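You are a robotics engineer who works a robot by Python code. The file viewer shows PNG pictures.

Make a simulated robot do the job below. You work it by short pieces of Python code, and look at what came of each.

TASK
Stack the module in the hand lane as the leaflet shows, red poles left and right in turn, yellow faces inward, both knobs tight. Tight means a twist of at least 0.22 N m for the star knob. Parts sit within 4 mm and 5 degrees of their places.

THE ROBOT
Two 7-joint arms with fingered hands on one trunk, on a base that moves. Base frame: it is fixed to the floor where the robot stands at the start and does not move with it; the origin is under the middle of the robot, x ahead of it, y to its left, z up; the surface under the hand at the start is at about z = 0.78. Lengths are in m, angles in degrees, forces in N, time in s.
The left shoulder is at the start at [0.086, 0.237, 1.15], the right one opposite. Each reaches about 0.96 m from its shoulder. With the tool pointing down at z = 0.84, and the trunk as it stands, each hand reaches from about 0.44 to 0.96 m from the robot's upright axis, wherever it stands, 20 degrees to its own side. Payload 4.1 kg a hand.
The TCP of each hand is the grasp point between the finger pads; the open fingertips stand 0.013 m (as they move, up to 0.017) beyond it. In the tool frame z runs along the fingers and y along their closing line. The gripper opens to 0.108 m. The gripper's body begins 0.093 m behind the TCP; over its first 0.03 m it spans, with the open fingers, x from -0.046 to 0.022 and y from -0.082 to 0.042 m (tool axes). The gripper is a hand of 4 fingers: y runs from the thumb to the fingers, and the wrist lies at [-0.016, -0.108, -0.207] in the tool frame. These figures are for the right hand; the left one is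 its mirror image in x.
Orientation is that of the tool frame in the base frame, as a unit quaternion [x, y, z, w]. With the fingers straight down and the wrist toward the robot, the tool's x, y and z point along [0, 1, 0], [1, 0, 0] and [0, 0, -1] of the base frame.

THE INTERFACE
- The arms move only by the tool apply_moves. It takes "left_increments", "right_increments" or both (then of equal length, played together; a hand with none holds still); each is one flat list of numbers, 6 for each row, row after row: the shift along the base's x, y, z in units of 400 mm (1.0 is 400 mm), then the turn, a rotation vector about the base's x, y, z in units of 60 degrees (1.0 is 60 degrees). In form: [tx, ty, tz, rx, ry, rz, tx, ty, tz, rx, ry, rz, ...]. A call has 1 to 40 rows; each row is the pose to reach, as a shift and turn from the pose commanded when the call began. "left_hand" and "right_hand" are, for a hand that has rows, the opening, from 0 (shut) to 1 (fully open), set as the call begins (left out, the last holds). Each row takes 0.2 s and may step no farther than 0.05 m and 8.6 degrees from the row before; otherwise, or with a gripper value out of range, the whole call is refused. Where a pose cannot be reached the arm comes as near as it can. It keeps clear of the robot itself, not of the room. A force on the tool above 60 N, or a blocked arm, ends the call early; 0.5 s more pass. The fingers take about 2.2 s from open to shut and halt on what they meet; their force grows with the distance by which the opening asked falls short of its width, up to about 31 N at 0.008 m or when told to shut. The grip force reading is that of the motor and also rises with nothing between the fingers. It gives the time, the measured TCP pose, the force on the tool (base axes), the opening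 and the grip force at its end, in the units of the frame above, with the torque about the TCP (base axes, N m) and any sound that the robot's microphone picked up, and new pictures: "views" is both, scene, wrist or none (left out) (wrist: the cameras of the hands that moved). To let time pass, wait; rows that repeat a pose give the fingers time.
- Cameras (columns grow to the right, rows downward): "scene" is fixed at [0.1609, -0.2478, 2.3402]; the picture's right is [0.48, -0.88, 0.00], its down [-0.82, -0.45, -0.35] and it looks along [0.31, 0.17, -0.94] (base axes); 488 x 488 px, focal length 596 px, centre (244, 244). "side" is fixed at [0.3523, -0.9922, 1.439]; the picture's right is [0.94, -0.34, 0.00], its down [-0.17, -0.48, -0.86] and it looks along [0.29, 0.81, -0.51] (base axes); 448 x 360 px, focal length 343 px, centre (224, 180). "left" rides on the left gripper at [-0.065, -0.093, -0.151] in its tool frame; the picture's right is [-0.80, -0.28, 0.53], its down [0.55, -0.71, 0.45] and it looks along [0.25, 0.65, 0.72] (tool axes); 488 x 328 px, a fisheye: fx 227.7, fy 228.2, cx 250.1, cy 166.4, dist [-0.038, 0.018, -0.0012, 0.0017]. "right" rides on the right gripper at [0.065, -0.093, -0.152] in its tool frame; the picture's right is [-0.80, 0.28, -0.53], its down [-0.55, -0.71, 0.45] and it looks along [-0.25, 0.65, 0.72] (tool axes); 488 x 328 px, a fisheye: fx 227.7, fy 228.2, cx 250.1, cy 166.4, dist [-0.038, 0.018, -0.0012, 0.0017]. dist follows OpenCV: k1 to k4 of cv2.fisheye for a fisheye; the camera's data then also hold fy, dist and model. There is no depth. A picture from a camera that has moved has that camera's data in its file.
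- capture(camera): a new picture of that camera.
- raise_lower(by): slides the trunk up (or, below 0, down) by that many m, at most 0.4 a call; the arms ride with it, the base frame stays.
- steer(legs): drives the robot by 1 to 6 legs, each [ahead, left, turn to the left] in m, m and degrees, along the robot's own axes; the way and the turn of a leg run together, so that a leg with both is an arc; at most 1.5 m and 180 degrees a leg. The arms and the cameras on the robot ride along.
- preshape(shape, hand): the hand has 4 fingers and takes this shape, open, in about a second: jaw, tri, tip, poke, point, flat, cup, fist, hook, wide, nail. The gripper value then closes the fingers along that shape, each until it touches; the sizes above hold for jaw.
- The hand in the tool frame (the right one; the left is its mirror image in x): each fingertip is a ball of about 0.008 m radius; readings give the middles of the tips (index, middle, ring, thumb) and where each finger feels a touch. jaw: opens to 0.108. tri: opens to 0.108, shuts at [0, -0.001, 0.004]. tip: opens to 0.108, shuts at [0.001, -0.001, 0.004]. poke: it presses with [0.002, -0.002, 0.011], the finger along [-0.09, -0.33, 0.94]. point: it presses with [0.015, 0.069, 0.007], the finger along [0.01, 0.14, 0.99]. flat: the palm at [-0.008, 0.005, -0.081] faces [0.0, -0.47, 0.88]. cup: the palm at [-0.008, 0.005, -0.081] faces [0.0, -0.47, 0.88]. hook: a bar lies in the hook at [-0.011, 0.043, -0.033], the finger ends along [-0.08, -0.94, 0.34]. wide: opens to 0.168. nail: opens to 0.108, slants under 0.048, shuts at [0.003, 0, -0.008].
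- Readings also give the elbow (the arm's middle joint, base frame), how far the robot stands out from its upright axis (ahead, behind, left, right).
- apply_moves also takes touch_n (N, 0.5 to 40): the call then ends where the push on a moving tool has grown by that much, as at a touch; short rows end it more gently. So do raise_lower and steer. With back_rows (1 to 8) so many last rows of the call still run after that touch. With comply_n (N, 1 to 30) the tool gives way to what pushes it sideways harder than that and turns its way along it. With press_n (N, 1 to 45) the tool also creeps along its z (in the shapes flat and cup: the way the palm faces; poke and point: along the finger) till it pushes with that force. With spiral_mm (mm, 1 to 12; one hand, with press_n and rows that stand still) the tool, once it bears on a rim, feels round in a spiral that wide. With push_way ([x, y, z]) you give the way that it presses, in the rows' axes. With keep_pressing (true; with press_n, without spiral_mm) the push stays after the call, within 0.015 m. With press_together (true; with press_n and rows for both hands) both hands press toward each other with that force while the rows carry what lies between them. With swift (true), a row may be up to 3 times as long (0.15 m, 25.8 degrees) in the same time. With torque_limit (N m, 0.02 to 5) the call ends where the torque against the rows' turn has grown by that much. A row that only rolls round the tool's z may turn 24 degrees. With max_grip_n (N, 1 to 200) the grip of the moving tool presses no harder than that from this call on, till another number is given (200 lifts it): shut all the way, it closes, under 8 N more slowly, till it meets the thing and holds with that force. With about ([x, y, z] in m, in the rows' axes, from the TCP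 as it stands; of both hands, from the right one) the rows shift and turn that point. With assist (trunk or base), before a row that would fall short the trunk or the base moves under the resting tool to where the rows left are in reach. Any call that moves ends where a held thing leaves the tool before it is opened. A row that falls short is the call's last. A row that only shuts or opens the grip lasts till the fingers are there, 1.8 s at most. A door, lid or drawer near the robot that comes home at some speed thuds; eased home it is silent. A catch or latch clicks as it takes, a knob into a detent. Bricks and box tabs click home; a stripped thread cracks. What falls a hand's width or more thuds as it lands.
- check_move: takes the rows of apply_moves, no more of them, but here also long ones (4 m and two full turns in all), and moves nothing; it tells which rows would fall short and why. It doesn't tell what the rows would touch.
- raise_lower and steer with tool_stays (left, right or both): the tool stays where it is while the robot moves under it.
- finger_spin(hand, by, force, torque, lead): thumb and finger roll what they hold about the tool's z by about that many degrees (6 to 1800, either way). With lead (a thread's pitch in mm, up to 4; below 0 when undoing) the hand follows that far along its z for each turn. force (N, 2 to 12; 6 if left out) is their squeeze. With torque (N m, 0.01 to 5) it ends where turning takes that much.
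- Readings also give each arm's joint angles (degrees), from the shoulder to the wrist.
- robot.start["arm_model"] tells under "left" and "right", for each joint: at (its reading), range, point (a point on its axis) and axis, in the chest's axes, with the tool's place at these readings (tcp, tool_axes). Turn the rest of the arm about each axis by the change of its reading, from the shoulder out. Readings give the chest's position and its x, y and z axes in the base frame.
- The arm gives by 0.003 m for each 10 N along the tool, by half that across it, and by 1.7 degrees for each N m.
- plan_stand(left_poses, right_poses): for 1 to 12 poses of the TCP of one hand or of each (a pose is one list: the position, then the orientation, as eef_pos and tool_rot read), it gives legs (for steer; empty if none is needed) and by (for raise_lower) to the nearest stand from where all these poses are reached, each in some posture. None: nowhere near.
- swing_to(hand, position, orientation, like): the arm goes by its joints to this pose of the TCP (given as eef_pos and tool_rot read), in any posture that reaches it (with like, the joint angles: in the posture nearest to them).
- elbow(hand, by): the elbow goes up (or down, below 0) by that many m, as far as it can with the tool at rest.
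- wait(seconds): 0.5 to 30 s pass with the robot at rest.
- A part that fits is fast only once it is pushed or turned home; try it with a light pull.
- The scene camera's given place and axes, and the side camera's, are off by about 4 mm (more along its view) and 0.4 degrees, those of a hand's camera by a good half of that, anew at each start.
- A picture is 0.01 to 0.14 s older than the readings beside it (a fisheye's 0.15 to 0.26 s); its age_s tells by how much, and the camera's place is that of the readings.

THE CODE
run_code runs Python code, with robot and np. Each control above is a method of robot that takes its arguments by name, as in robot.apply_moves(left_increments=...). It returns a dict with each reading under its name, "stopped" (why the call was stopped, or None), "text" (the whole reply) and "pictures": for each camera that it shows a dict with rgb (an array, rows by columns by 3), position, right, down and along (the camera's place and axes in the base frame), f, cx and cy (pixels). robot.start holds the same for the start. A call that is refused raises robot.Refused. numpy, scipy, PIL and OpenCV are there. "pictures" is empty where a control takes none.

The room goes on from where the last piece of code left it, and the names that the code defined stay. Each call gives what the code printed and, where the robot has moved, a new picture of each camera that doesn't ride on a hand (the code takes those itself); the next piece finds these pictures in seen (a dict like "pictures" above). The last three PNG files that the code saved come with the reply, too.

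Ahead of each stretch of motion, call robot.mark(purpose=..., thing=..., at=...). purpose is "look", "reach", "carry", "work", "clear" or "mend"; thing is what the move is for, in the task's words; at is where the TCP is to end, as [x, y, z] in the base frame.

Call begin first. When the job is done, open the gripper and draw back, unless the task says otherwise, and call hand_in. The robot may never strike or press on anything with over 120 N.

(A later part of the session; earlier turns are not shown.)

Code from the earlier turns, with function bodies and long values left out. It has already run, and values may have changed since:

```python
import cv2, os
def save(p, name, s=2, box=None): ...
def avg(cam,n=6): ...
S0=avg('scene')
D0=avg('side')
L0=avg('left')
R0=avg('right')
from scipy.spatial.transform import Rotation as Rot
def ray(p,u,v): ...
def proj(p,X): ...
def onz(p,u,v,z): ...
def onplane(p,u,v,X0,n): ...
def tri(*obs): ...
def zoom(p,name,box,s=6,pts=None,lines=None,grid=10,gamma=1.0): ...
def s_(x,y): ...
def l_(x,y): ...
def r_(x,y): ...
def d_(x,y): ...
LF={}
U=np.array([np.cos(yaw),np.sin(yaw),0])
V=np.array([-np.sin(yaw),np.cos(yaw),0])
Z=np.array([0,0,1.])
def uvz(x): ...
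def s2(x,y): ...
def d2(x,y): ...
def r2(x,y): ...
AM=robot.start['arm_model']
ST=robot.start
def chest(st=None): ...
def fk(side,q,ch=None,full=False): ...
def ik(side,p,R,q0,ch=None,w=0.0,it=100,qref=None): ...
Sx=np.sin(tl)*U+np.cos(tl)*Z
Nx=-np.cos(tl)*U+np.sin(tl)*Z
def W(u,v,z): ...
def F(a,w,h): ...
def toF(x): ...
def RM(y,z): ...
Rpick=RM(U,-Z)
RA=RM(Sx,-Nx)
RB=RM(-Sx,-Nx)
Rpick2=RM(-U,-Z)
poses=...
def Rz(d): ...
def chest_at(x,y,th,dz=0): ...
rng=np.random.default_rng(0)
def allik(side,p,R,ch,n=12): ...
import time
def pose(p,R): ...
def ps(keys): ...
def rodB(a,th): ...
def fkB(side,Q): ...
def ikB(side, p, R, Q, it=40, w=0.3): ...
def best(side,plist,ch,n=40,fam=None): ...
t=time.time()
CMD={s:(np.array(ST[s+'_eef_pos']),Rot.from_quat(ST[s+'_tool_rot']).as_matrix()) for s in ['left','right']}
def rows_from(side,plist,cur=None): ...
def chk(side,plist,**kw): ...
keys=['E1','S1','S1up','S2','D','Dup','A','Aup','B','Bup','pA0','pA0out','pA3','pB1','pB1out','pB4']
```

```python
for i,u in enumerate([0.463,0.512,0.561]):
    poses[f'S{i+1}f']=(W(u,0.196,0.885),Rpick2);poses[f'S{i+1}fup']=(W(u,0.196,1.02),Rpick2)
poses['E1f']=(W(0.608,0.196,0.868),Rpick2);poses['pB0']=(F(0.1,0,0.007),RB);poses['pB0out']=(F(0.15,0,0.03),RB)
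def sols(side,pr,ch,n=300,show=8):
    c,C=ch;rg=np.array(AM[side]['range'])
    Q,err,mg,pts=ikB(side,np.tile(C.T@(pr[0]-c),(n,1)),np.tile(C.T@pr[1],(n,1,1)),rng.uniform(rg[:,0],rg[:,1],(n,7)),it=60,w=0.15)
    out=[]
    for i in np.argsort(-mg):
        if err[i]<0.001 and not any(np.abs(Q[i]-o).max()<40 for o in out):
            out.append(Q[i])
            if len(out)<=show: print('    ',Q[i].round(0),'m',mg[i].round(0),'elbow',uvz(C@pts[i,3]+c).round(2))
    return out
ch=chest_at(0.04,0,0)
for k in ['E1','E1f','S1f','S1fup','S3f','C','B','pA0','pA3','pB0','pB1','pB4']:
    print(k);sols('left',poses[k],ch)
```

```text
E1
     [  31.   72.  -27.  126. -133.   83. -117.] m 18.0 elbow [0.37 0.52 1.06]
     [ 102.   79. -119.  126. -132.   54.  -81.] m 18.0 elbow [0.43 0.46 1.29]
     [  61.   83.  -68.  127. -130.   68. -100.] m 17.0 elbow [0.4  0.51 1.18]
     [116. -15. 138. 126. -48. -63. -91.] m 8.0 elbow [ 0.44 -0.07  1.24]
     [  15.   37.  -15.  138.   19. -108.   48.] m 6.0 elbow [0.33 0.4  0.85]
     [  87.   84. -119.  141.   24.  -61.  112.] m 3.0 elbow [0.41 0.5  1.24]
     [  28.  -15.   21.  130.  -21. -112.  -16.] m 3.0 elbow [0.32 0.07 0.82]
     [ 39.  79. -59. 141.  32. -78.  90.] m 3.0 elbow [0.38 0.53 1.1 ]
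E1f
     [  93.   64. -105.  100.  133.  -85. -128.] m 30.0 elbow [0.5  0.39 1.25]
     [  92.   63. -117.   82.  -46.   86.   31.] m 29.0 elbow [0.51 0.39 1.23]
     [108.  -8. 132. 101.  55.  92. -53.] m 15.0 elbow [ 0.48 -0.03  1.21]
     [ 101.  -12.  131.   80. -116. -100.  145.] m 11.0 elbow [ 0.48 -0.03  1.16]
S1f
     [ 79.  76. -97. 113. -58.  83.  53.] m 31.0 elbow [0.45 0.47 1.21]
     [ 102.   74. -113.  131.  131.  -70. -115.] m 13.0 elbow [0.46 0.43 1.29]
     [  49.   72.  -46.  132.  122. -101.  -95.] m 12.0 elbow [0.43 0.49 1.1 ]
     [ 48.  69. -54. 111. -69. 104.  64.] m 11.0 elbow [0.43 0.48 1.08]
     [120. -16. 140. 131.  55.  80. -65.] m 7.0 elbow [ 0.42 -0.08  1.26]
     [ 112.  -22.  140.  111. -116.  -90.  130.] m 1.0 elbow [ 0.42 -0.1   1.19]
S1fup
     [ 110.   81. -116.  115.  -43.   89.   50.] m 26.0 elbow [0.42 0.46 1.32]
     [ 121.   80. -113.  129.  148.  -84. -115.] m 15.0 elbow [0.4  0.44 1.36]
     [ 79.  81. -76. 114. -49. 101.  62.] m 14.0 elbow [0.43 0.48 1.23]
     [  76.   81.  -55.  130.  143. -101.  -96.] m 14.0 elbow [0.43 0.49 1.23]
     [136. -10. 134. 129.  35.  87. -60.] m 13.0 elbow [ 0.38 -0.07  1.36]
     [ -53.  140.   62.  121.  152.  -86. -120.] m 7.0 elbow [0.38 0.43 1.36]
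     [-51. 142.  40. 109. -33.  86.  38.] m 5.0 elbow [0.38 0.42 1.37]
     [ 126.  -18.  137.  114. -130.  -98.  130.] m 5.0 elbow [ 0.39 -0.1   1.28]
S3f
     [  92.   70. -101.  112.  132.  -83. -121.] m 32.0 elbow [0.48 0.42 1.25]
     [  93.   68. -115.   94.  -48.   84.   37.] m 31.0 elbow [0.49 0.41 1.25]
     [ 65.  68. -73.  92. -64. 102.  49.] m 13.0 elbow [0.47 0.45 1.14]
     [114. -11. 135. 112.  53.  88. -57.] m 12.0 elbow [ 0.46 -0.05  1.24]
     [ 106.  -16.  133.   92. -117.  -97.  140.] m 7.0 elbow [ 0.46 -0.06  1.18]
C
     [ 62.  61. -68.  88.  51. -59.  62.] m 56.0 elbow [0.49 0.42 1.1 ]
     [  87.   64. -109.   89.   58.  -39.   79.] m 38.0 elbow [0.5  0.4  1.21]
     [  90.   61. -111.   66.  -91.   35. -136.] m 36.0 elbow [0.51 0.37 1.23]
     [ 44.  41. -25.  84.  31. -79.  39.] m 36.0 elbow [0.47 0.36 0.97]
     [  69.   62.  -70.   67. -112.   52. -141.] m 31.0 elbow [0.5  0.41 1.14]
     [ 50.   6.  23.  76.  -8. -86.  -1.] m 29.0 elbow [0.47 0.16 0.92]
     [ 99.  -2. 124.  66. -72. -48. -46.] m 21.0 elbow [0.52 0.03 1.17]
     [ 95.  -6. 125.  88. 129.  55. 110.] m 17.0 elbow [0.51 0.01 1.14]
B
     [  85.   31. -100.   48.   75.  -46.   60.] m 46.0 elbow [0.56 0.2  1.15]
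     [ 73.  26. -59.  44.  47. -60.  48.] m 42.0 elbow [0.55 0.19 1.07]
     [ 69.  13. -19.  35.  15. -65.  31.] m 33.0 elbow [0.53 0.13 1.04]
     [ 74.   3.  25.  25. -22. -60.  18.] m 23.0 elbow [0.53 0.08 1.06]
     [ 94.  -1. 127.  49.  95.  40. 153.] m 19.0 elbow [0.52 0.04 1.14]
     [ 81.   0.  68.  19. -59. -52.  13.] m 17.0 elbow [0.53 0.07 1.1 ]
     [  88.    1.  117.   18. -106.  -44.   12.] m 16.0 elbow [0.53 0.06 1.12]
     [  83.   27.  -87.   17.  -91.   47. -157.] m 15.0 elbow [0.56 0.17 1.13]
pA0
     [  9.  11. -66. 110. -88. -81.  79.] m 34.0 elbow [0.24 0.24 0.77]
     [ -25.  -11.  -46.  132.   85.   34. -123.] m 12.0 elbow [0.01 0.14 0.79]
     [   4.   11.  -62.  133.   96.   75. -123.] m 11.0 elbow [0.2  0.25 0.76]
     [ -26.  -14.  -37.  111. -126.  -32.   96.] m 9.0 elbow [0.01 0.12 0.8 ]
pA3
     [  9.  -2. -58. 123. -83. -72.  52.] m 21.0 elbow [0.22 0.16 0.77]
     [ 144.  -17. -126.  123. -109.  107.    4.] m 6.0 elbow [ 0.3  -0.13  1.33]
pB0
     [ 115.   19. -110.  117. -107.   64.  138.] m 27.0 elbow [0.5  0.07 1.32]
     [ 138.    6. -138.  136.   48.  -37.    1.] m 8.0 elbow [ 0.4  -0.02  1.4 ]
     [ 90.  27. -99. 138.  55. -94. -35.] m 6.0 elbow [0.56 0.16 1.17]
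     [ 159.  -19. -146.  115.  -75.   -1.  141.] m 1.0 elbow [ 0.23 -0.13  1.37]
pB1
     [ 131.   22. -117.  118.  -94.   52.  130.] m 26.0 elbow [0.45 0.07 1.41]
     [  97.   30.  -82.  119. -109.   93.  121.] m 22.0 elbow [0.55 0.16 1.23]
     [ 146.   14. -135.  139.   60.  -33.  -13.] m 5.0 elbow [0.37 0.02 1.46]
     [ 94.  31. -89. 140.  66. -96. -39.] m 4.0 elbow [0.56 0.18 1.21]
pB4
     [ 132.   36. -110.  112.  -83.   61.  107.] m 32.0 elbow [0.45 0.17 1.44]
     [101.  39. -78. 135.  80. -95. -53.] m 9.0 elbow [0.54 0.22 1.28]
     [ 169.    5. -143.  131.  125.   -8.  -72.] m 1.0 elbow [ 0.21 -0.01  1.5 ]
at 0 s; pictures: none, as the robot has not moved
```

```python
print(os.cpu_count())
seeds={'E1':[39,79,-59,135,32,-78,90],'S1':[39,79,-59,135,32,-78,90],'S1f':[102,74,-113,131,131,-70,-115],'S1fup':[102,74,-113,131,131,-70,-115],'S3f':[92,70,-101,112,132,-83,-121],
'C':[62,61,-68,88,51,-59,62],'D':[62,61,-68,88,51,-59,62],'A':[73,26,-59,44,47,-60,48],'B':[73,26,-59,44,47,-60,48],'Aup':[73,26,-59,44,47,-60,48],'Bup':[73,26,-59,44,47,-60,48],
'pA0':[9,11,-66,110,-88,-81,79],'pA0out':[9,11,-66,110,-88,-81,79],'pA3':[9,11,-66,110,-88,-81,79],'pB0out':[90,27,-99,138,55,-94,-35],'pB1':[94,31,-89,140,66,-96,-39],'pB1out':[94,31,-89,140,66,-96,-39],'pB4':[101,39,-78,135,80,-95,-53]}
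keys=list(seeds)
def evalstands(stands,keys,seeds,side='left'):
    P=[];Rr=[];Q=[]
    for st in stands:
        c,C=chest_at(*st)
        for k in keys: P.append(C.T@(poses[k][0]-c));Rr.append(C.T@poses[k][1]);Q.append(seeds[k])
    Q,err,mg,pts=ikB(side,np.array(P),np.array(Rr),np.array(Q,float),it=70,w=0.2)
    return np.where(err<0.001,mg,-1).reshape(len(stands),-1),Q.reshape(len(stands),-1,7)
stands=[(x,y,th,dz) for x in [-0.1,-0.05,0,0.05,0.1] for y in [-0.1,0,0.1,0.2] for th in [-15,0,11,25] for dz in [-0.1,0,0.1,0.2,0.27]]
sc,Qs=evalstands(stands,keys,seeds)
print(keys)
def top(sub,n=8):
    idx=[keys.index(k) for k in sub];m=sc[:,idx].min(1)
    print(sub)
    for i in np.argsort(-m)[:n]: print('  ',stands[i],sc[i].round(0).astype(int))
top([k for k in keys if k not in('S1',)])
top([k for k in keys if k not in('S1f','S1fup','S3f','pB0out')])
top([k for k in keys if k not in('S1','A','B','Aup','Bup')])
top([k for k in keys if k not in('S1f','S1fup','S3f','pB0out','A','B','Aup','Bup')])
top([k for k in keys if k not in('S1f','S1fup','S3f','pB0out','A','B','Aup','Bup','C','D')])
```

```text
2
['E1', 'S1', 'S1f', 'S1fup', 'S3f', 'C', 'D', 'A', 'B', 'Aup', 'Bup', 'pA0', 'pA0out', 'pA3', 'pB0out', 'pB1', 'pB1out', 'pB4']
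['E1', 'S1f', 'S1fup', 'S3f', 'C', 'D', 'A', 'B', 'Aup', 'Bup', 'pA0', 'pA0out', 'pA3', 'pB0out', 'pB1', 'pB1out', 'pB4']
   (0.05, 0.1, 0, 0.1) [10 -1 15 10 33 56 50 53 25 49 46 21 20 19 20 21 17 21]
   (0.1, 0.1, 11, 0.1) [10 -1 14 10 33 54 41 48 24 48 36 18 18 15 15 21 19 22]
   (0, 0.1, -15, 0.1) [ 8 -1 13  8 31 56 52 56 36 51 45 27 25 25 14 15 11 15]
   (0.05, 0, -15, 0.27) [30 16 24  8 41 69 66 34 23 63 56 30 30 35 20 18 12  8]
   (0.1, 0.2, 0, 0.1) [ 6  5 11  6 26 45 42 50 34 40 39  8  7  6 12 18 17 28]
   (0.05, 0.2, -15, 0.2) [18 11 16  5 32 56 51 60 29 49 44 11 11 15 25 31 28 29]
   (0.1, 0, 11, 0.1) [10 -1 14  9 33 60 52 50 36 52 45 32 32 28  7  9  4  8]
   (0.1, 0.1, 0, 0.2) [17  5 15  4 32 58 50 57 36 52 45 20 20 21 20 25 21 19]
['E1', 'S1', 'C', 'D', 'A', 'B', 'Aup', 'Bup', 'pA0', 'pA0out', 'pA3', 'pB1', 'pB1out', 'pB4']
   (0.1, 0.1, -15, 0.27) [23 14 16 -1 30 58 56 62 48 59 46 19 19 24 23 25 20 15]
   (0.05, 0.2, -15, 0.2) [18 11 16  5 32 56 51 60 29 49 44 11 11 15 25 31 28 29]
   (0.1, 0.2, -15, 0.2) [14 10  9 -1 23 46 45 57 51 45 37 10  9 13 20 26 23 25]
   (0.05, 0, -15, 0.27) [30 16 24  8 41 69 66 34 23 63 56 30 30 35 20 18 12  8]
   (0.1, 0.1, 0, 0.2) [17  5 15  4 32 58 50 57 36 52 45 20 20 21 20 25 21 19]
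   (0.1, 0.2, 0, 0.1) [ 6  5 11  6 26 45 42 50 34 40 39  8  7  6 12 18 17 28]
   (0.1, 0.2, -15, 0.27) [25 20 19  2 32 57 52 63 37 51 43  4  5 12 19 25 21 30]
   (0.1, 0, 0, 0.2) [18  4 15  4 32 61 58 52 43 59 48 33 33 35 13 12  7  6]
['E1', 'S1f', 'S1fup', 'S3f', 'C', 'D', 'pA0', 'pA0out', 'pA3', 'pB0out', 'pB1', 'pB1out', 'pB4']
   (-0.1, 0.1, -15, 0.1) [24  1 33 28 32 55 27 -1 -1 -1 -1 29 28 29 25 28 23 30]
   (-0.05, 0.1, -15, 0.2) [28  9 31 20 42 58 39 -1 -1 31 -1 26 25 29 30 30 25 26]
   (0, 0.1, 0, 0.2) [30 11 33 22 40 55 27 -1 -1 25 -1 19 19 22 28 32 30 32]
   (0.05, 0, 11, 0.2) [30 10 32 21 37 53 35 -1 -1 -1 -1 29 30 30 24 24 18 20]
   (0.1, 0, 25, 0.2) [32 11 34 23 35 40 19 -1 -1 -1 -1 26 28 27 18 21 19 23]
   (0.05, 0, 0, 0.27) [35 19 32 17 44 54 45 -1 -1 40 37 29 30 34 25 27 20 18]
   (-0.1, 0.2, -15, 0) [17 -1 31 20 28 54 22 -1 -1 -1 -1 20 18 19 36 37 37 36]
   (0, 0.1, 0, 0.1) [17 -1 24 20 36 60 45 -1 -1 40 -1 21 20 20 25 27 23 28]
['E1', 'S1', 'C', 'D', 'pA0', 'pA0out', 'pA3', 'pB1', 'pB1out', 'pB4']
   (0.05, 0, 0, 0.27) [35 19 32 17 44 54 45 -1 -1 40 37 29 30 34 25 27 20 18]
   (0.1, 0, 11, 0.27) [35 18 32 16 43 55 37 -1 -1 43 37 26 29 32 22 26 22 19]
   (0, 0.1, -15, 0.27) [33 18 30 15 49 61 45 -1 -1 50 38 21 21 27 29 31 28 25]
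   (0.05, 0.1, -15, 0.27) [28 15 22  7 39 68 60 44 -1 62 52 20 20 26 26 28 24 19]
   (0.1, 0.1, 0, 0.27) [29 17 24  8 40 63 44 40 -1 59 47 15 17 21 20 25 21 25]
   (0.05, 0.1, 0, 0.27) [35 19 32 17 47 58 35 -1 -1 47 27 14 16 21 24 28 25 31]
   (0.1, 0.1, -15, 0.27) [23 14 16 -1 30 58 56 62 48 59 46 19 19 24 23 25 20 15]
   (0, 0, -15, 0.27) [36 19 32 17 41 55 49 -1 -1 41 42 31 32 37 23 23 16 14]
['E1', 'S1', 'pA0', 'pA0out', 'pA3', 'pB1', 'pB1out', 'pB4']
   (-0.05, -0.1, 11, 0.27) [61 35 32 32  6 -1 -1 -1 -1 -1 -1 32 36 39 37 39 31 34]
   (-0.1, -0.1, 11, 0.2) [60 31 29 24 -1 -1 -1 -1 -1 -1 -1 35 37 39 35 39 31 38]
   (-0.1, -0.1, 0, 0.27) [63 36 29 32 -1 -1 -1 -1 -1 -1 -1 36 40 44 37 39 31 34]
   (-0.1, -0.1, 25, 0.1) [58 30 19 13 -1 -1 -1 -1 -1 -1 -1 29 31 30 36 37 35 40]
   (-0.1, -0.1, 11, 0.27) [64 42 25 27 -1 -1 -1 -1 -1 -1 -1 29 33 37 41 44 39 44]
   (-0.05, -0.1, 25, 0.2) [58 33 27 23 -1 -1 -1 -1 -1 -1 -1 28 31 32 34 35 33 39]
   (-0.1, 0, -15, 0.27) [49 27 42 36 29 -1 -1 -1 -1 -1 -1 34 34 39 34 35 28 29]
   (0, -0.1, 25, 0.27) [58 36 31 31 -1 -1 -1 -1 -1 -1 -1 26 31 34 34 34 33 37]
at 0 s; pictures: none, as the robot has not moved
```

```python
for px in [(15,195),(37,340),(36,150),(30,185)]: print(px,onplane(D0,*px,[0,-0.08,0],np.array([0,1.,0])))
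for z in [0.15,0.25]:
    print([ (onz(S0,*px,z).round(3)) for px in [(167,388),(222,415),(232,450),(115,403)]]); print([ (onz(D0,*px,z).round(3)) for px in [(84,283),(118,299),(124,345)]])
from scipy.interpolate import PchipInterpolator, CubicSpline
def emul(st,plist):
    x,y,th,dz=st;Ri=Rz(-th)
    return [(Ri@(np.asarray(p)-[x,y,dz]),Ri@R) for p,R in plist]
def pitch(d): return Rot.from_rotvec(-V*np.radians(d)).as_matrix()
print((pitch(65)@Rpick-RA).round(3))
def short(t): return t.split('\nleft fingertips')[0].split('\nright fingertips')[0][:420]
pathA=[(W(0.608,0.196,1.0),Rpick),poses['E1'],(W(0.608,0.196,1.0),Rpick),(W(0.52,0.12,1.02),pitch(35)@Rpick),(F(0.16,0.06,0.1),RA),(F(0.16,0,0.08),RA),(F(0.15,0,0.02),RA),(F(0.1,0,0.007),RA),(F(0.15,0,0.007),RA),(W(0.52,0.12,1.02),pitch(35)@Rpick),(W(0.7,0.2,1.02),Rpick),poses['A'],poses['Aup'],poses['Bup'],poses['B']]
for st in [(0.05,0,0,0.25),(0.05,0.05,-10,0.25),(0.1,0.08,-10,0.25),(0.1,0.05,0,0.25),(0.1,0.05,0,0.15),(0.08,0.1,-15,0.25),(0.05,0.15,-20,0.25),(0.0,0.1,-25,0.25),(0.05,0.1,-25,0.25)]:
    print(st,short(chk('left',emul(st,pathA))))
```

```text
(15, 195) [ 0.0867 -0.08    0.938 ]
(37, 340) [-0.0049 -0.08    0.3625]
(36, 150) [ 0.1679 -0.08    1.0576]
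(30, 185) [ 0.1288 -0.08    0.9606]
[array([0.262, 0.122, 0.15 ]), array([ 0.275, -0.098,  0.15 ]), array([ 0.189, -0.185,  0.15 ]), array([0.129, 0.258, 0.15 ])]
[array([0.109, 0.36 , 0.15 ]), array([0.257, 0.203, 0.15 ]), array([ 0.26 , -0.044,  0.15 ])]
[array([0.258, 0.105, 0.25 ]), array([ 0.27 , -0.104,  0.25 ]), array([ 0.188, -0.188,  0.25 ]), array([0.13 , 0.235, 0.25 ])]
[array([0.128, 0.255, 0.25 ]), array([0.265, 0.111, 0.25 ]), array([ 0.267, -0.118,  0.25 ])]
[[-0. -0.  0.]
 [ 0. -0.  0.]
 [-0.  0.  0.]]
(0.05, 0, 0, 0.25) left hand would fall short: row 12, 13, 15 (row 12: the arm is stretched; short by 0.026 m and 0.0 degrees; the last pose is in reach with the trunk moved by -0.1 m; with assist the robot looks for a place from which the rows are in reach)
(0.05, 0.05, -10, 0.25) left hand would fall short: row 15 (row 15: the arm is stretched; short by 0.019 m and 0.0 degrees; the last pose is in reach with the trunk moved by -0.05 m; with assist the robot looks for a place from which the rows are in reach)
(0.1, 0.08, -10, 0.25) left hand would fall short: row 1, 2, 3, 4, 5, 6, 7, 8, 9, 10, 11 (row 1: joint 4 at its end (1 is at the shoulder); short by 0.308 m and 15.0 degrees; another posture of the arm reaches the last pose; with assist the robot looks for a place from which the rows are in reach)
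(0.1, 0.05, 0, 0.25) left hand would fall short: row 1, 15 (row 1: joint 4, 6 at its end (1 is at the shoulder); short by 0.276 m and 7.0 degrees; another posture of the arm reaches the last pose; with assist the robot looks for a place from which the rows are in reach)
(0.1, 0.05, 0, 0.15) left hand would fall short: row 1, 2, 3, 4, 5, 6, 7, 8, 9, 10, 11 (row 1: joint 4, 6 at its end (1 is at the shoulder); short by 0.21 m and 7.0 degrees; another posture of the arm reaches the last pose; with assist the robot looks for a place from which the rows are in reach)
(0.08, 0.1, -15, 0.25) left hand would fall short: row 1, 2, 3, 4, 5, 6, 7, 8, 9, 10, 11 (row 1: joint 4 at its end (1 is at the shoulder); short by 0.304 m and 19.0 degrees; another posture of the arm reaches the last pose; with assist the robot looks for a place from which the rows are in reach)
(0.05, 0.15, -20, 0.25) left hand would fall short: row 1, 2, 3, 4, 5, 6, 7, 8, 9, 10, 11 (row 1: joint 4, 6 at its end (1 is at the shoulder); short by 0.292 m and 21.0 degrees; another posture of the arm reaches the last pose; with assist the robot looks for a place from which the rows are in reach)
(0.0, 0.1, -25, 0.25) left hand would fall short: row 1, 2, 3, 4, 5, 6, 7, 8, 9, 10, 11, 12, 13, 14, 15 (row 1: joint 1, 2 at its end (1 is at the shoulder); short by 0.038 m and 3.0 degrees; the last pose is in reach with the trunk moved by -0.05 m; with assist the robot looks for a place from which the rows are in reach)
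(0.05, 0.1, -25, 0.25) left hand would fall short: row 1, 2, 3, 4, 5, 6, 7, 8, 9, 10, 11, 12, 13, 14, 15 (row 1: joint 1, 2 at its end (1 is at the shoulder); short by 0.046 m and 4.0 degrees; another posture of the arm reaches the last pose; with assist the robot looks for a place from which the rows are in reach)
at 0 s; pictures: scene, side
```

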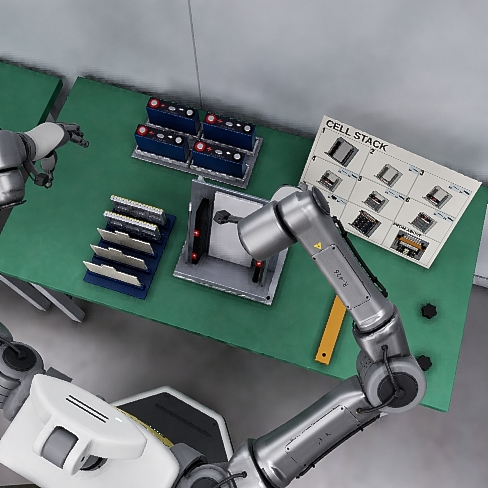

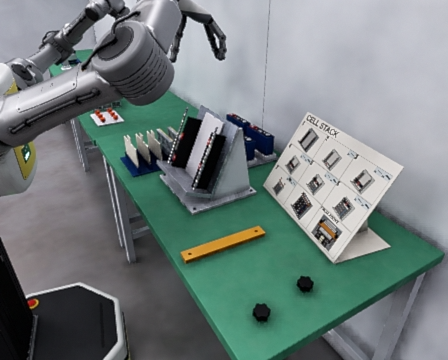

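```python
axB=Rot.from_matrix(RB@Rpick.T).as_rotvec();axB/=np.linalg.norm(axB)
if axB@U<0: axB=-axB
print(uvz(axB))
def rollB(d): return Rot.from_rotvec(axB*np.radians(d)).as_matrix()@Rpick
def track(side,plist,q0,ch,n=8,w=0.05):
    c,C=ch;Q=np.array([q0],float);out=[]
    p0,R0_=fk(side,q0,ch)
    for p,R in plist:
        rv=Rot.from_matrix(R@R0_.T).as_rotvec();mm=999;ee=0
        for t in np.linspace(0,1,n+1)[1:]:
            pp=p0+(p-p0)*t;RR=Rot.from_rotvec(rv*t).as_matrix()@R0_
            Q,err,mg,pts=ikB(side,(C.T@(pp-c))[None],(C.T@RR)[None],Q,it=12,w=w);mm=min(mm,mg[0]);ee=max(ee,err[0])
        out.append((Q[0].round(0),round(mm),round(ee,3),uvz(C@pts[0,3]+c).round(2)));p0,R0_=p,R
    return out
pre=[(W(0.72,0.3,1.25),Rpick),(W(0.7,0.22,1.05),Rpick)]
for sg in [1,-1]:
    pathB=pre+[poses['D'],(W(0.85,0.18,1.02),Rpick),(W(0.72,0.2,1.08),rollB(60*sg)),(W(0.6,0.17,1.08),rollB(120*sg)),(F(0.17,0.12,0.18),RB),(F(0.17,0,0.12),RB),poses['pB1out'],poses['pB1'],poses['pB4']]
    for o in track('left',pathB,ST['left_joint angles'],chest_at(0.08,0.07,-10,0.25)): print(sg,o)
    for st in [(0.05,0.05,-10,0.25),(0.08,0.07,-10,0.25),(0.08,0.07,-10,0.2),(0.1,0.05,0,0.2),(0.08,0.1,-15,0.25)]:
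        print(st,short(chk('left',emul(st,pathB))))
pathS=pre+[(W(0.5,0.196,0.97),Rpick),(W(0.463,0.196,0.93),Rpick),poses['S1'],(W(0.463,0.196,0.93),Rpick),(W(0.45,0.1,0.97),pitch(30)@Rpick),(F(0.16,0,0.14),RA),(F(0.1,0,0.14),RA)]
for st in [(0.05,0.05,-10,0.25),(0.08,0.07,-10,0.25),(0.08,0.07,-10,0.2),(0.1,0.05,0,0.2),(0.08,0.1,-15,0.25)]:
    print('A',st,short(chk('left',emul(st,pre+pathA))))
    print('S',st,short(chk('left',emul(st,pathS))))
```

```text
[ 0.5373  0.     -0.8434]
1 (array([  3.,  89.,   3., 138.,  59., -82.,  71.]), 6, np.float64(0.0), array([0.42, 0.59, 1.39]))
1 (array([ 11.,  67., -35., 134.,  21., -82.,  80.]), 5, np.float64(0.0), array([0.44, 0.54, 1.24]))
1 (array([ 38.,  30., -53.,  70.,  13., -61.,  74.]), 16, np.float64(0.0), array([0.54, 0.29, 1.14]))
1 (array([ 29.,  57., -42., 104.,  27., -73.,  70.]), 40, np.float64(0.0), array([0.52, 0.46, 1.22]))
1 (array([ 34.,  74., -56., 134.,  31., -77.,  32.]), 10, np.float64(0.0), array([0.52, 0.52, 1.31]))
1 (array([ 39.,  68., -75., 144.,  21., -95.,  -8.]), 0, np.float64(0.1), array([0.54, 0.48, 1.29]))
1 (array([  60.,   36.,  -99.,  144.,   33., -115.,  -34.]), 0, np.float64(0.102), array([0.61, 0.26, 1.25]))
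1 (array([  75.,   16., -108.,  130.,   44., -100.,  -22.]), 0, np.float64(0.042), array([0.6, 0.1, 1.3]))
1 (array([  78.,   13., -115.,  126.,   43.,  -93.,  -17.]), 15, np.float64(0.0), array([0.6 , 0.08, 1.3 ]))
1 (array([  78.,   15., -118.,  121.,   41.,  -87.,  -20.]), 18, np.float64(0.0), array([0.6 , 0.09, 1.31]))
1 (array([  89.,   24., -111.,  130.,   51.,  -86.,  -25.]), 14, np.float64(0.0), array([0.63, 0.12, 1.4 ]))
(0.05, 0.05, -10, 0.25) left hand would fall short: row 7, 8 (row 7: joint 4, 6 at its end (1 is at the shoulder); short by 0.152 m and 57.0 degrees; another posture of the arm reaches the last pose; with assist the robot looks for a place from which the rows are in reach)
(0.08, 0.07, -10, 0.25) left hand would fall short: row 6, 7, 8 (row 6: joint 4, 6 at its end (1 is at the shoulder); short by 0.026 m and 13.0 degrees; another posture of the arm reaches the last pose; with assist the robot looks for a place from which the rows are in reach)
(0.08, 0.07, -10, 0.2) left hand would fall short: row 6, 7, 8, 9 (row 6: joint 4, 6 at its end (1 is at the shoulder); short by 0.066 m and 32.0 degrees; another posture of the arm reaches the last pose; with assist the robot looks for a place from which the rows are in reach)
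(0.1, 0.05, 0, 0.2) left hand would fall short: row 6, 7, 8, 9 (row 6: joint 4, 6 at its end (1 is at the shoulder); short by 0.047 m and 22.0 degrees; another posture of the arm reaches the last pose; with assist the robot looks for a place from which the rows are in reach)
(0.08, 0.1, -15, 0.25) left hand would fall short: row 6, 7, 8 (row 6: joint 4, 6 at its end (1 is at the shoulder); short by 0.044 m and 21.0 degrees; another posture of the arm reaches the last pose; with assist the robot looks for a place from which the rows are in reach)
-1 (array([  3.,  89.,   3., 138.,  59., -82.,  71.]), 6, np.float64(0.0), array([0.42, 0.59, 1.39]))
-1 (array([ 11.,  67., -35., 134.,  21., -82.,  80.]), 5, np.float64(0.0), array([0.44, 0.54, 1.24]))
-1 (array([ 38.,  30., -53.,  70.,  13., -61.,  74.]), 16, np.float64(0.0), array([0.54, 0.29, 1.14]))
-1 (array([ 29.,  57., -42., 104.,  27., -73.,  70.]), 40, np.float64(0.0), array([0.52, 0.46, 1.22]))
-1 (array([  8.,  52., -22., 134.,  20., -99., 125.]), 10, np.float64(0.0), array([0.42, 0.49, 1.15]))
-1 (array([  -4.,   10.,  -20.,  144.,  -16., -115.,  153.]), 0, np.float64(0.021), array([0.27, 0.3 , 1.01]))
-1 (array([-27., -23., -38., 131., -57., -92., 172.]), 0, np.float64(0.216), array([0.07, 0.13, 1.07]))
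-1 (array([-43., -23., -47., 111., -65., -74., 172.]), 0, np.float64(0.403), array([0.  , 0.14, 1.11]))
-1 (array([-48., -23., -45., 108., -65., -65., 172.]), 0, np.float64(0.423), array([-0.02,  0.15,  1.13]))
-1 (array([-32., -23., -32., 104., -61., -70., 172.]), 0, np.float64(0.421), array([0.05, 0.14, 1.08]))
-1 (array([ -7., -23., -28., 109., -58., -96., 172.]), 0, np.float64(0.402), array([0.18, 0.1 , 1.05]))
(0.05, 0.05, -10, 0.25) left hand would fall short: row 7 (row 7: joint 4, 6 at its end (1 is at the shoulder); short by 0.07 m and 129.0 degrees; another posture of the arm reaches the last pose; with assist the robot looks for a place from which the rows are in reach)
(0.08, 0.07, -10, 0.25) left hand would fall short: row 6, 7, 8, 9, 10, 11 (row 6: the arm would meet the robot's body; short by 0.008 m and 4.0 degrees; another posture of the arm reaches the last pose; with assist the robot looks for a place from which the rows are in reach)
(0.08, 0.07, -10, 0.2) left hand would fall short: row 6, 7, 8, 9, 10, 11 (row 6: joint 4, 6 at its end (1 is at the shoulder); short by 0.089 m and 42.0 degrees; another posture of the arm reaches the last pose; with assist the robot looks for a place from which the rows are in reach)
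(0.1, 0.05, 0, 0.2) left hand would fall short: row 6, 7, 8 (row 6: joint 4, 6 at its end (1 is at the shoulder); short by 0.073 m and 35.0 degrees; another posture of the arm reaches the last pose; with assist the robot looks for a place from which the rows are in reach)
(0.08, 0.1, -15, 0.25) left hand would fall short: row 6, 7, 8, 9, 10, 11 (row 6: the arm would meet the robot's body; short by 0.027 m and 14.0 degrees; another posture of the arm reaches the last pose; with assist the robot looks for a place from which the rows are in reach)
A (0.05, 0.05, -10, 0.25) left hand would fall short: row 17 (row 17: the arm is stretched; short by 0.016 m and 0.0 degrees; the last pose is in reach with the trunk moved by -0.05 m; with assist the robot looks for a place from which the rows are in reach)
S (0.05, 0.05, -10, 0.25) every row is in reach
A (0.08, 0.07, -10, 0.25) every row is in reach
S (0.08, 0.07, -10, 0.25) every row is in reach
A (0.08, 0.07, -10, 0.2) left hand would fall short: row 6, 7, 8, 9 (row 6: the arm would meet the robot's body; short by 0.1 m and 30.0 degrees; another posture of the arm reaches the last pose; with assist the robot looks for a place from which the rows are in reach)
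S (0.08, 0.07, -10, 0.2) left hand would fall short: row 3, 4, 5, 6, 7, 8, 9 (row 3: the arm would meet the robot's body; short by 0.1 m and 0.0 degrees; another posture of the arm reaches the last pose; with assist the robot looks for a place from which the rows are in reach)
A (0.1, 0.05, 0, 0.2) every row is in reach
S (0.1, 0.05, 0, 0.2) left hand would fall short: row 3, 4, 5, 6, 7, 8, 9 (row 3: the arm would meet the robot's body; short by 0.068 m and 0.0 degrees; another posture of the arm reaches the last pose; with assist the robot looks for a place from which the rows are in reach)
A (0.08, 0.1, -15, 0.25) every row is in reach
S (0.08, 0.1, -15, 0.25) left hand would fall short: row 3 (row 3: the arm would meet the robot's body; short by 0.03 m and 0.0 degrees; another posture of the arm reaches the last pose; with assist the robot looks for a place from which the rows are in reach)
at 0 s; pictures: scene, side
```

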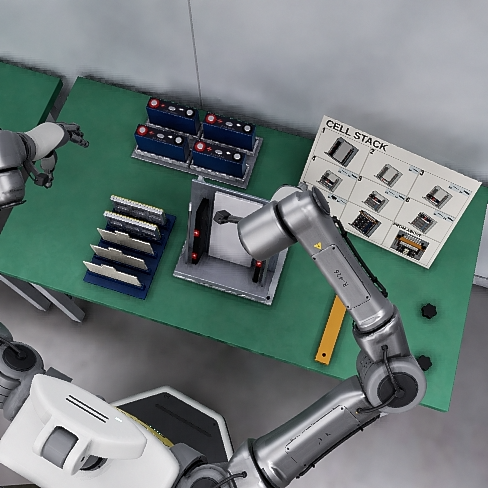

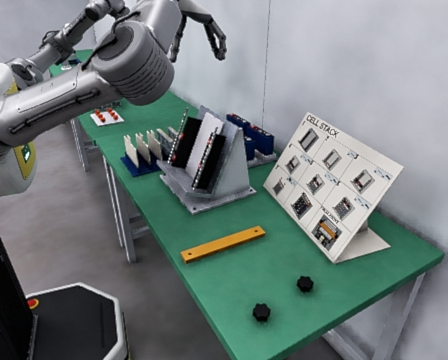

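```python
def pathB_(src):
    u,v,_=uvz(src)
    return [(src,Rpick),(W(u,v,1.0),Rpick),(W(u-0.04,v-0.01,1.13),rollB(15)),(W(0.75,0.0+v*0.3,1.2),rollB(70)),(W(0.63,-0.06,1.19),rollB(130)),(F(0.17,0,0.24),RB),(F(0.17,0,0.12),RB),poses['pB1out'],poses['pB1']]
def pathA_(src):
    u,v,_=uvz(src)
    return [(src,Rpick),(W(u,v,1.0),Rpick),(W(0.7,0.2,1.02),Rpick),(W(0.53,0.13,1.02),pitch(35)@Rpick),(F(0.17,0.03,0.1),RA),(F(0.17,0,0.05),RA),(F(0.12,0,0.035),RA)]
for o in track('left',pre+pathB_(poses['D'][0]),ST['left_joint angles'],chest_at(0.08,0.07,-10,0.25)): print(o)
for st in [(0.05,0.05,-10,0.25),(0.065,0.06,-10,0.25),(0.08,0.07,-10,0.25),(0.08,0.07,-10,0.27),(0.08,0.05,-5,0.25),(0.1,0.07,-5,0.25),(0.08,0.1,-12,0.26)]:
    for nm,pp in [('B-D',pathB_(poses['D'][0])),('B-B',pathB_(poses['B'][0])),('A-A',pathA_(poses['A'][0])),('S',pathS[2:])]:
        print(st,nm,short(chk('left',emul(st,pre+pp)))[:150])
```

```text
(array([  3.,  89.,   3., 138.,  59., -82.,  71.]), 6, np.float64(0.0), array([0.42, 0.59, 1.39]))
(array([ 11.,  67., -35., 134.,  21., -82.,  80.]), 5, np.float64(0.0), array([0.44, 0.54, 1.24]))
(array([ 38.,  30., -53.,  70.,  13., -61.,  74.]), 16, np.float64(0.0), array([0.54, 0.29, 1.14]))
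(array([ 42.,  38., -49.,  88.,  21., -77.,  72.]), 38, np.float64(0.0), array([0.57, 0.32, 1.19]))
(array([ 51.,  45., -49., 105.,  33., -92.,  63.]), 23, np.float64(0.0), array([0.6 , 0.34, 1.25]))
(array([ 67.,  52., -64., 122.,  49., -96.,  29.]), 19, np.float64(0.0), array([0.63, 0.33, 1.36]))
(array([ 85.,  41., -84., 132.,  59., -96.,   0.]), 12, np.float64(0.0), array([0.65, 0.22, 1.42]))
(array([  94.,   26., -103.,  137.,   60.,  -91.,  -24.]), 7, np.float64(0.0), array([0.63, 0.11, 1.44]))
(array([  87.,   13., -116.,  130.,   49.,  -89.,  -13.]), 7, np.float64(0.0), array([0.6 , 0.06, 1.37]))
(array([  84.,   10., -120.,  126.,   46.,  -87.,  -12.]), 14, np.float64(0.0), array([0.59, 0.05, 1.34]))
(array([  82.,   13., -121.,  121.,   42.,  -84.,  -16.]), 18, np.float64(0.0), array([0.6 , 0.07, 1.33]))
(0.05, 0.05, -10, 0.25) B-D every row is in reach
(0.05, 0.05, -10, 0.25) B-B left hand would fall short: row 3 (row 3: the arm is stretched; short by 0.006 m and 0.0 degrees; another posture of the arm reaches the last pose; wi
(0.05, 0.05, -10, 0.25) A-A every row is in reach
(0.05, 0.05, -10, 0.25) S every row is in reach
(0.065, 0.06, -10, 0.25) B-D every row is in reach
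(0.065, 0.06, -10, 0.25) B-B every row is in reach
(0.065, 0.06, -10, 0.25) A-A every row is in reach
(0.065, 0.06, -10, 0.25) S every row is in reach
(0.08, 0.07, -10, 0.25) B-D every row is in reach
(0.08, 0.07, -10, 0.25) B-B every row is in reach
(0.08, 0.07, -10, 0.25) A-A every row is in reach
(0.08, 0.07, -10, 0.25) S every row is in reach
(0.08, 0.07, -10, 0.27) B-D every row is in reach
(0.08, 0.07, -10, 0.27) B-B every row is in reach
(0.08, 0.07, -10, 0.27) A-A every row is in reach
(0.08, 0.07, -10, 0.27) S every row is in reach
(0.08, 0.05, -5, 0.25) B-D every row is in reach
(0.08, 0.05, -5, 0.25) B-B every row is in reach
(0.08, 0.05, -5, 0.25) A-A every row is in reach
(0.08, 0.05, -5, 0.25) S every row is in reach
(0.1, 0.07, -5, 0.25) B-D every row is in reach
(0.1, 0.07, -5, 0.25) B-B every row is in reach
(0.1, 0.07, -5, 0.25) A-A every row is in reach
(0.1, 0.07, -5, 0.25) S every row is in reach
(0.08, 0.1, -12, 0.26) B-D every row is in reach
(0.08, 0.1, -12, 0.26) B-B every row is in reach
(0.08, 0.1, -12, 0.26) A-A every row is in reach
(0.08, 0.1, -12, 0.26) S every row is in reach
at 0 s; pictures: scene, side
```

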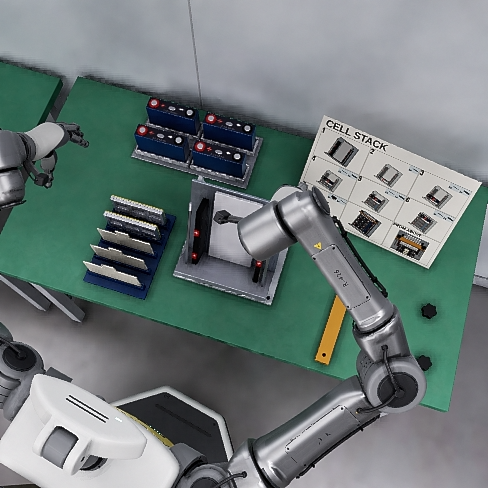

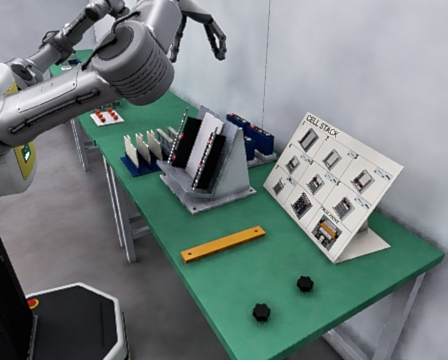

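```python
STAND=(0.075,0.07,-10,0.255)
# camera mounts in the tool frame
CAM={}
for s,p in [('left',L0),('right',R0)]:
    t,R=CMD[s]; CAM[s]=(R.T@(p['position']-t),R.T@np.stack([p['right'],p['down'],p['along']],1))
def vcam(s,t,R):
    p=dict(L0 if s=='left' else R0);c,C=CAM[s];M=R@C
    p.update(position=t+R@c,right=M[:,0],down=M[:,1],along=M[:,2]);return p
mask=np.zeros((328,488),np.uint8)
cv2.circle(mask,(250,166),235,1,-1)
cv2.fillPoly(mask,[np.array([(245,150),(275,120),(305,98),(340,100),(440,145),(488,125),(488,328),(410,328),(400,280),(350,230),(310,255),(262,290),(230,300),(215,285),(250,235),(265,185)],np.int32)],0)
mask[:6]=0;mask[-6:]=0
def LP(a,b): return LF['TL']+a*(LF['TR']-LF['TL'])+b*(LF['BL']-LF['TL'])
grid=np.array([LP(a,b) for a in np.linspace(0.06,0.94,7) for b in np.linspace(0.14,0.95,6)])
nL=np.cross(LF['BL']-LF['TL'],LF['TR']-LF['TL']);nL/=np.linalg.norm(nL);print(nL)
handpts=np.array([[x,y,z] for x in (-0.051,0.025) for y in (-0.07,0.078) for z in (0.014,-0.06)]+[[-0.016,-0.108,-0.207],[0.065,-0.093,-0.152]])
res=[]
R0std=RM([1,0,0],-Z)
for i in range(60000):
    cam=np.array([rng.uniform(0.6,0.8),rng.uniform(-0.42,-0.15),rng.uniform(0.98,1.2)])
    R=Rz(rng.uniform(-70,40))@Rot.from_euler('yx',[rng.uniform(-30,40),rng.uniform(-30,30)],degrees=True).as_matrix()@R0std
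    t=cam-R@CAM['right'][0];hp=t+handpts@R.T
    if ((hp-LF['TL'])@nL).min()<0.05 or hp[:,2].min()<0.85 or (hp@V).max()>-0.28: continue
    p=vcam('right',t,R);q=proj(p,grid)
    if (q<0).any() or (q[:,0]>487).any() or (q[:,1]>327).any(): continue
    if not mask[q[:,1].astype(int),q[:,0].astype(int)].all(): continue
    d=grid-cam;dist=np.linalg.norm(d,axis=1);res_=np.sqrt(np.abs(d@nL)/dist)/dist*228
    res.append((res_.min()+res_.mean(),t,R,res_.min(),res_.mean()))
res.sort(key=lambda x:-x[0])
chS=chest_at(*STAND)
for r_ in res[:8]:
    print(r_[1],Rot.from_matrix(r_[2]@R0std.T).as_euler('yxz',degrees=True).round(0),round(r_[3]),round(r_[4]),track('right',[(r_[1],r_[2])],ST['right_joint angles'],chS))
Rbar=RM(V,-Z)
for nm,pr in [('hover',(W(0.535,-0.37,0.93),Rbar)),('bar',(W(0.535,-0.402,0.79),Rbar)),('bar2',(W(0.535,-0.402,0.79),RM(-V,-Z))),('barplace',(F(0.046,0,0.2),RM(-Nx,-Sx))),('knobF',(W(0.624,-0.634,0.8),Rpick)),('knobN',(W(0.484,-0.647,0.8),Rpick)),('kL',(F(0.046,0.105,0.22),RM(-Nx,-Sx))),('kR',(F(0.046,-0.105,0.22),RM(-Nx,-Sx)))]:
    print(nm);sols('right',pr,chS,show=4)
```

```text
[-0.8705 -0.0243  0.4915]
[ 0.7665 -0.3734  0.9609] [-26.  20. -16.] 467 590 [(array([  32.,   49.,  -39.,   78., -164.,   24., -108.]), 0, np.float64(0.016), array([ 0.17, -0.51,  1.2 ]))]
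[ 0.7318 -0.385   0.9367] [-22.  17. -16.] 442 565 [(array([  34.,   55.,  -48.,   79., -164.,   24., -103.]), 0, np.float64(0.001), array([ 0.16, -0.53,  1.23]))]
[ 0.7226 -0.3113  0.991 ] [-24.   5. -28.] 443 563 [(array([  62.,   54.,  -84.,   99., -164.,   67.,  -70.]), 0, np.float64(0.083), array([ 0.27, -0.53,  1.32]))]
[ 0.7281 -0.3267  1.0026] [-23.  11. -24.] 452 549 [(array([  49.,   58.,  -65.,   99., -164.,   56.,  -80.]), 0, np.float64(0.082), array([ 0.21, -0.54,  1.29]))]
[ 0.7443 -0.373   0.984 ] [-10.  12. -19.] 432 562 [(array([  48.,   58.,  -60.,   78., -139.,   35., -117.]), 18, np.float64(0.0), array([ 0.2 , -0.54,  1.29]))]
[ 0.8396 -0.3374  1.087 ] [-17. -30.  20.] 428 565 [(array([  67.,   54.,  -74.,   73., -139.,   28., -161.]), 11, np.float64(0.0), array([ 0.28, -0.52,  1.36]))]
[ 0.7268 -0.2805  0.9795] [-23.  30. -43.] 429 562 [(array([  70.,   47., -100.,   98., -164.,   74.,  -27.]), 0, np.float64(0.092), array([ 0.32, -0.5 ,  1.34]))]
[ 0.7632 -0.3828  0.9821] [-23.  22. -15.] 429 561 [(array([  38.,   56.,  -50.,   77., -156.,   20., -105.]), 8, np.float64(0.0), array([ 0.17, -0.54,  1.25]))]
hover
     [ 58.  52. -90.  66. -46.  59.  70.] m 56.0 elbow [ 0.26 -0.52  1.3 ]
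     [ 53.  53. -71.  87. 112. -62. -82.] m 52.0 elbow [ 0.24 -0.52  1.29]
     [ 39.  42. -44.  62. -83.  81.  79.] m 34.0 elbow [ 0.22 -0.48  1.19]
     [ 32.  37. -30.  87.  84. -90. -78.] m 25.0 elbow [ 0.21 -0.46  1.15]
bar
     [  47.   37.  -69.   54.  112.  -65. -104.] m 50.0 elbow [ 0.28 -0.45  1.2 ]
     [  54.   35. -112.   34.  -18.   61.   43.] m 32.0 elbow [ 0.3  -0.45  1.21]
     [  34.   24.  -25.   54.   73.  -86. -103.] m 29.0 elbow [ 0.25 -0.4   1.12]
     [  36.   19.    3.   28. -131.   89.   50.] m 26.0 elbow [ 0.27 -0.38  1.13]
bar2
     [  63.   31. -106.   66. -128.   70.  -40.] m 36.0 elbow [ 0.36 -0.42  1.26]
     [ 16.   6. -26.  69. -24. -86.  99.] m 29.0 elbow [ 0.19 -0.26  1.04]
     [ 43.  34. -87.  82.  28. -86. 144.] m 28.0 elbow [ 0.26 -0.44  1.17]
     [  14.   -2.    4.   82.  143.   82. -110.] m 21.0 elbow [ 0.19 -0.22  1.03]
barplace
     [ 80.  25. -90.  99.  68. -69.  74.] m 45.0 elbow [ 0.43 -0.37  1.36]
     [  91.   22. -101.   75.  -90.   56. -128.] m 44.0 elbow [ 0.45 -0.34  1.42]
     [  66.   19.  -61.   77. -122.   85. -137.] m 30.0 elbow [ 0.41 -0.35  1.27]
     [  49.    8.  -50.   94.   37. -103.   49.] m 12.0 elbow [ 0.36 -0.29  1.16]
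knobF
knobN
     [ 31.  56. -59.  63.  92. -21. -25.] m 61.0 elbow [ 0.14 -0.53  1.21]
     [ 19.  40. -16.  61.  65. -43. -34.] m 59.0 elbow [ 0.12 -0.46  1.13]
     [ 41.  57. -97.  53.  20.  14.  68.] m 50.0 elbow [ 0.16 -0.53  1.24]
     [ 24.  21.  24.  57.  38. -62. -54.] m 44.0 elbow [ 0.19 -0.39  1.09]
kL
     [ 88.  12. -93.  91.  74. -68.  80.] m 35.0 elbow [ 0.46 -0.28  1.39]
     [  88.   10.  -88.   67.  -98.   67. -125.] m 33.0 elbow [ 0.46 -0.27  1.39]
     [ 110.    4. -125.   69.  -57.   40. -131.] m 22.0 elbow [ 0.47 -0.19  1.5 ]
     [ 122.   -3. -130.   90.  116.  -25.   75.] m 17.0 elbow [ 0.45 -0.12  1.55]
kR
     [ 76.  36. -84. 100.  69. -71.  62.] m 44.0 elbow [ 0.38 -0.43  1.36]
     [  85.   34.  -94.   76.  -92.   60. -141.] m 31.0 elbow [ 0.4  -0.41  1.41]
     [ 115.   20. -139.  100.  101.  -20.   68.] m 8.0 elbow [ 0.44 -0.28  1.56]
     [  45.   12.  -37.   94.   34. -107.   34.] m 8.0 elbow [ 0.34 -0.32  1.15]
at 0 s; pictures: none, as the robot has not moved
```

```python
tL,RL=res[4][1],res[4][2]
o=sols('right',(tL,RL),chS,show=10)
q0=np.array(ST['right_joint angles'])
def simswing(side,q0,q1,ch):
    for t in np.linspace(0,1,11):
        p,R,pts,ax=fk(side,q0+(q1-q0)*t,ch,True);hp=p+handpts@R.T
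        print(round(t,1),uvz(p).round(3),'leaflet gap',((hp-LF['TL'])@nL).min().round(3),'minz',hp[:,2].min().round(3))
qq=[q for q in o if q[5]<0 and q[4]>0 and q[2]<0]
print(qq)
simswing('right',q0,qq[0],chS)
```

```text
[ 55.  61. -89.  88.  10. -32. 111.] m 56.0 elbow [ 0.21 -0.55  1.31]
     [ 25.  37. -28.  89.  19. -52.  51.] m 55.0 elbow [ 0.17 -0.45  1.13]
     [ 26.   5.  11.  87.   7. -64.  10.] m 28.0 elbow [ 0.25 -0.29  1.07]
     [  46.   58.  -57.   78. -139.   35. -119.] m 25.0 elbow [ 0.2  -0.54  1.28]
     [  71.   59.  -97.   79. -146.   26.  -84.] m 18.0 elbow [ 0.26 -0.54  1.38]
     [ 87.  -9. 126.  80. -29. -54. -73.] m 14.0 elbow [ 0.46 -0.21  1.34]
     [ 44. -15.  51.  84.  -8. -66. -24.] m 8.0 elbow [ 0.35 -0.19  1.13]
[array([ 54.6661,  60.7318, -89.3685,  88.4374,   9.6385, -32.4252, 110.5188]), array([ 25.1705,  36.9083, -28.3068,  89.2364,  18.6692, -52.3899,  51.3298])]
0.0 [ 0.596 -0.253  1.519] leaflet gap 0.47 minz 1.505
0.1 [ 0.62  -0.206  1.478] leaflet gap 0.435 minz 1.43
0.2 [ 0.641 -0.169  1.457] leaflet gap 0.41 minz 1.377
0.3 [ 0.668 -0.155  1.446] leaflet gap 0.388 minz 1.354
0.4 [ 0.703 -0.168  1.432] leaflet gap 0.365 minz 1.352
0.5 [ 0.739 -0.207  1.399] leaflet gap 0.337 minz 1.317
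0.6 [ 0.765 -0.263  1.343] leaflet gap 0.285 minz 1.29
0.7 [ 0.773 -0.326  1.266] leaflet gap 0.243 minz 1.23
0.8 [ 0.758 -0.389  1.176] leaflet gap 0.177 minz 1.124
0.9 [ 0.72  -0.451  1.08 ] leaflet gap 0.132 minz 1.037
1.0 [ 0.656 -0.513  0.984] leaflet gap 0.126 minz 0.948
at 0 s; pictures: none, as the robot has not moved
```

```python
def upd(r):
    global ST
    ST=r
    for s in ['left','right']:
        MEAS[s]=(np.array(r[s+'_eef_pos']),Rot.from_quat(r[s+'_tool_rot']).as_matrix())
    return r
MEAS={}
def brief(r,sides=('left','right')):
    print('t',r['time_s'],'stopped',r['stopped'],'base',r.get('robot x, y, heading'),'chest',r.get('chest position'))
    for s in sides:
        print(' ',s,'uvz',uvz(r[s+'_eef_pos']),'F',toF(r[s+'_eef_pos']),'force',r[s+'_ft_force'],'tq',r[s+'_ft_torque'],'w',r[s+'_gripper_width'],'gf',r[s+'_grip_force'],'q',r[s+'_joint angles'])
    extra=[k for k in r if k not in robot.start]
    if extra: print('  extra',{k:r[k] for k in extra})
robot.mark(purpose='reach',thing='first end plate',at=[float(x) for x in poses['E1'][0]])
r=upd(robot.raise_lower(by=0.255));brief(r)
r=upd(robot.steer(legs=[[0.0686,0.0763,-10]]));brief(r)
print(r['chest axes'])
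simswing('right',np.array(r['right_joint angles']),qq[0],chest())
L1=avg('left',4);R1=avg('right',4)
save(L1,'l.png',2);save(R1,'r.png',2)
```

```text
t 3.7 stopped None base [-0.0021, -0.001, 0.4] chest [0.0047, 0.0009, 1.397]
  left uvz [0.5988 0.2848 1.423 ] F [0.2423 0.3713 0.5358] force [0.7, 0.5, -0.4] tq [0.01, -0.01, 0.0] w 0.1075 gf 0.0 q [45.1, 87.8, -6.0, 127.3, 86.0, -93.9, 50.1]
  right uvz [ 0.5613 -0.2152  1.5141] F [ 0.3148 -0.1287  0.6025] force [0.1, 1.4, -0.1] tq [0.01, 0.02, 0.03] w 0.1077 gf 0.0 q [102.1, 53.2, -47.8, 90.4, -102.4, 105.1, -124.5]
t 5.5 stopped None base [0.0749, 0.0694, -10.0] chest [0.0829, 0.0716, 1.3971]
  left uvz [0.7268 0.2336 1.4232] F [0.1264 0.3201 0.5901] force [-0.2, 0.1, 0.8] tq [0.04, -0.01, 0.0] w 0.1075 gf 0.0 q [45.2, 87.9, -5.8, 127.5, 86.2, -94.0, 50.2]
  right uvz [ 0.6028 -0.2524  1.515 ] F [ 0.2776 -0.1659  0.6209] force [-0.3, 0.4, -0.3] tq [0.0, -0.03, 0.04] w 0.1077 gf 0.1 q [102.2, 53.4, -47.6, 90.6, -102.2, 105.2, -124.4]
[[0.9852, -0.1714, -0.0052], [0.1714, 0.9852, -0.0022], [0.0055, 0.0013, 1.0]]
0.0 [ 0.598 -0.254  1.517] leaflet gap 0.468 minz 1.503
0.1 [ 0.621 -0.206  1.477] leaflet gap 0.433 minz 1.428
0.2 [ 0.642 -0.169  1.455] leaflet gap 0.407 minz 1.375
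0.3 [ 0.67  -0.154  1.445] leaflet gap 0.385 minz 1.352
0.4 [ 0.705 -0.168  1.43 ] leaflet gap 0.363 minz 1.35
0.5 [ 0.741 -0.206  1.398] leaflet gap 0.335 minz 1.316
0.6 [ 0.768 -0.262  1.342] leaflet gap 0.282 minz 1.288
0.7 [ 0.776 -0.324  1.265] leaflet gap 0.24 minz 1.228
0.8 [ 0.762 -0.388  1.174] leaflet gap 0.174 minz 1.122
0.9 [ 0.724 -0.45   1.078] leaflet gap 0.128 minz 1.035
1.0 [ 0.659 -0.512  0.982] leaflet gap 0.122 minz 0.946
at 6 s; pictures: scene, side, l.png, r.png
```

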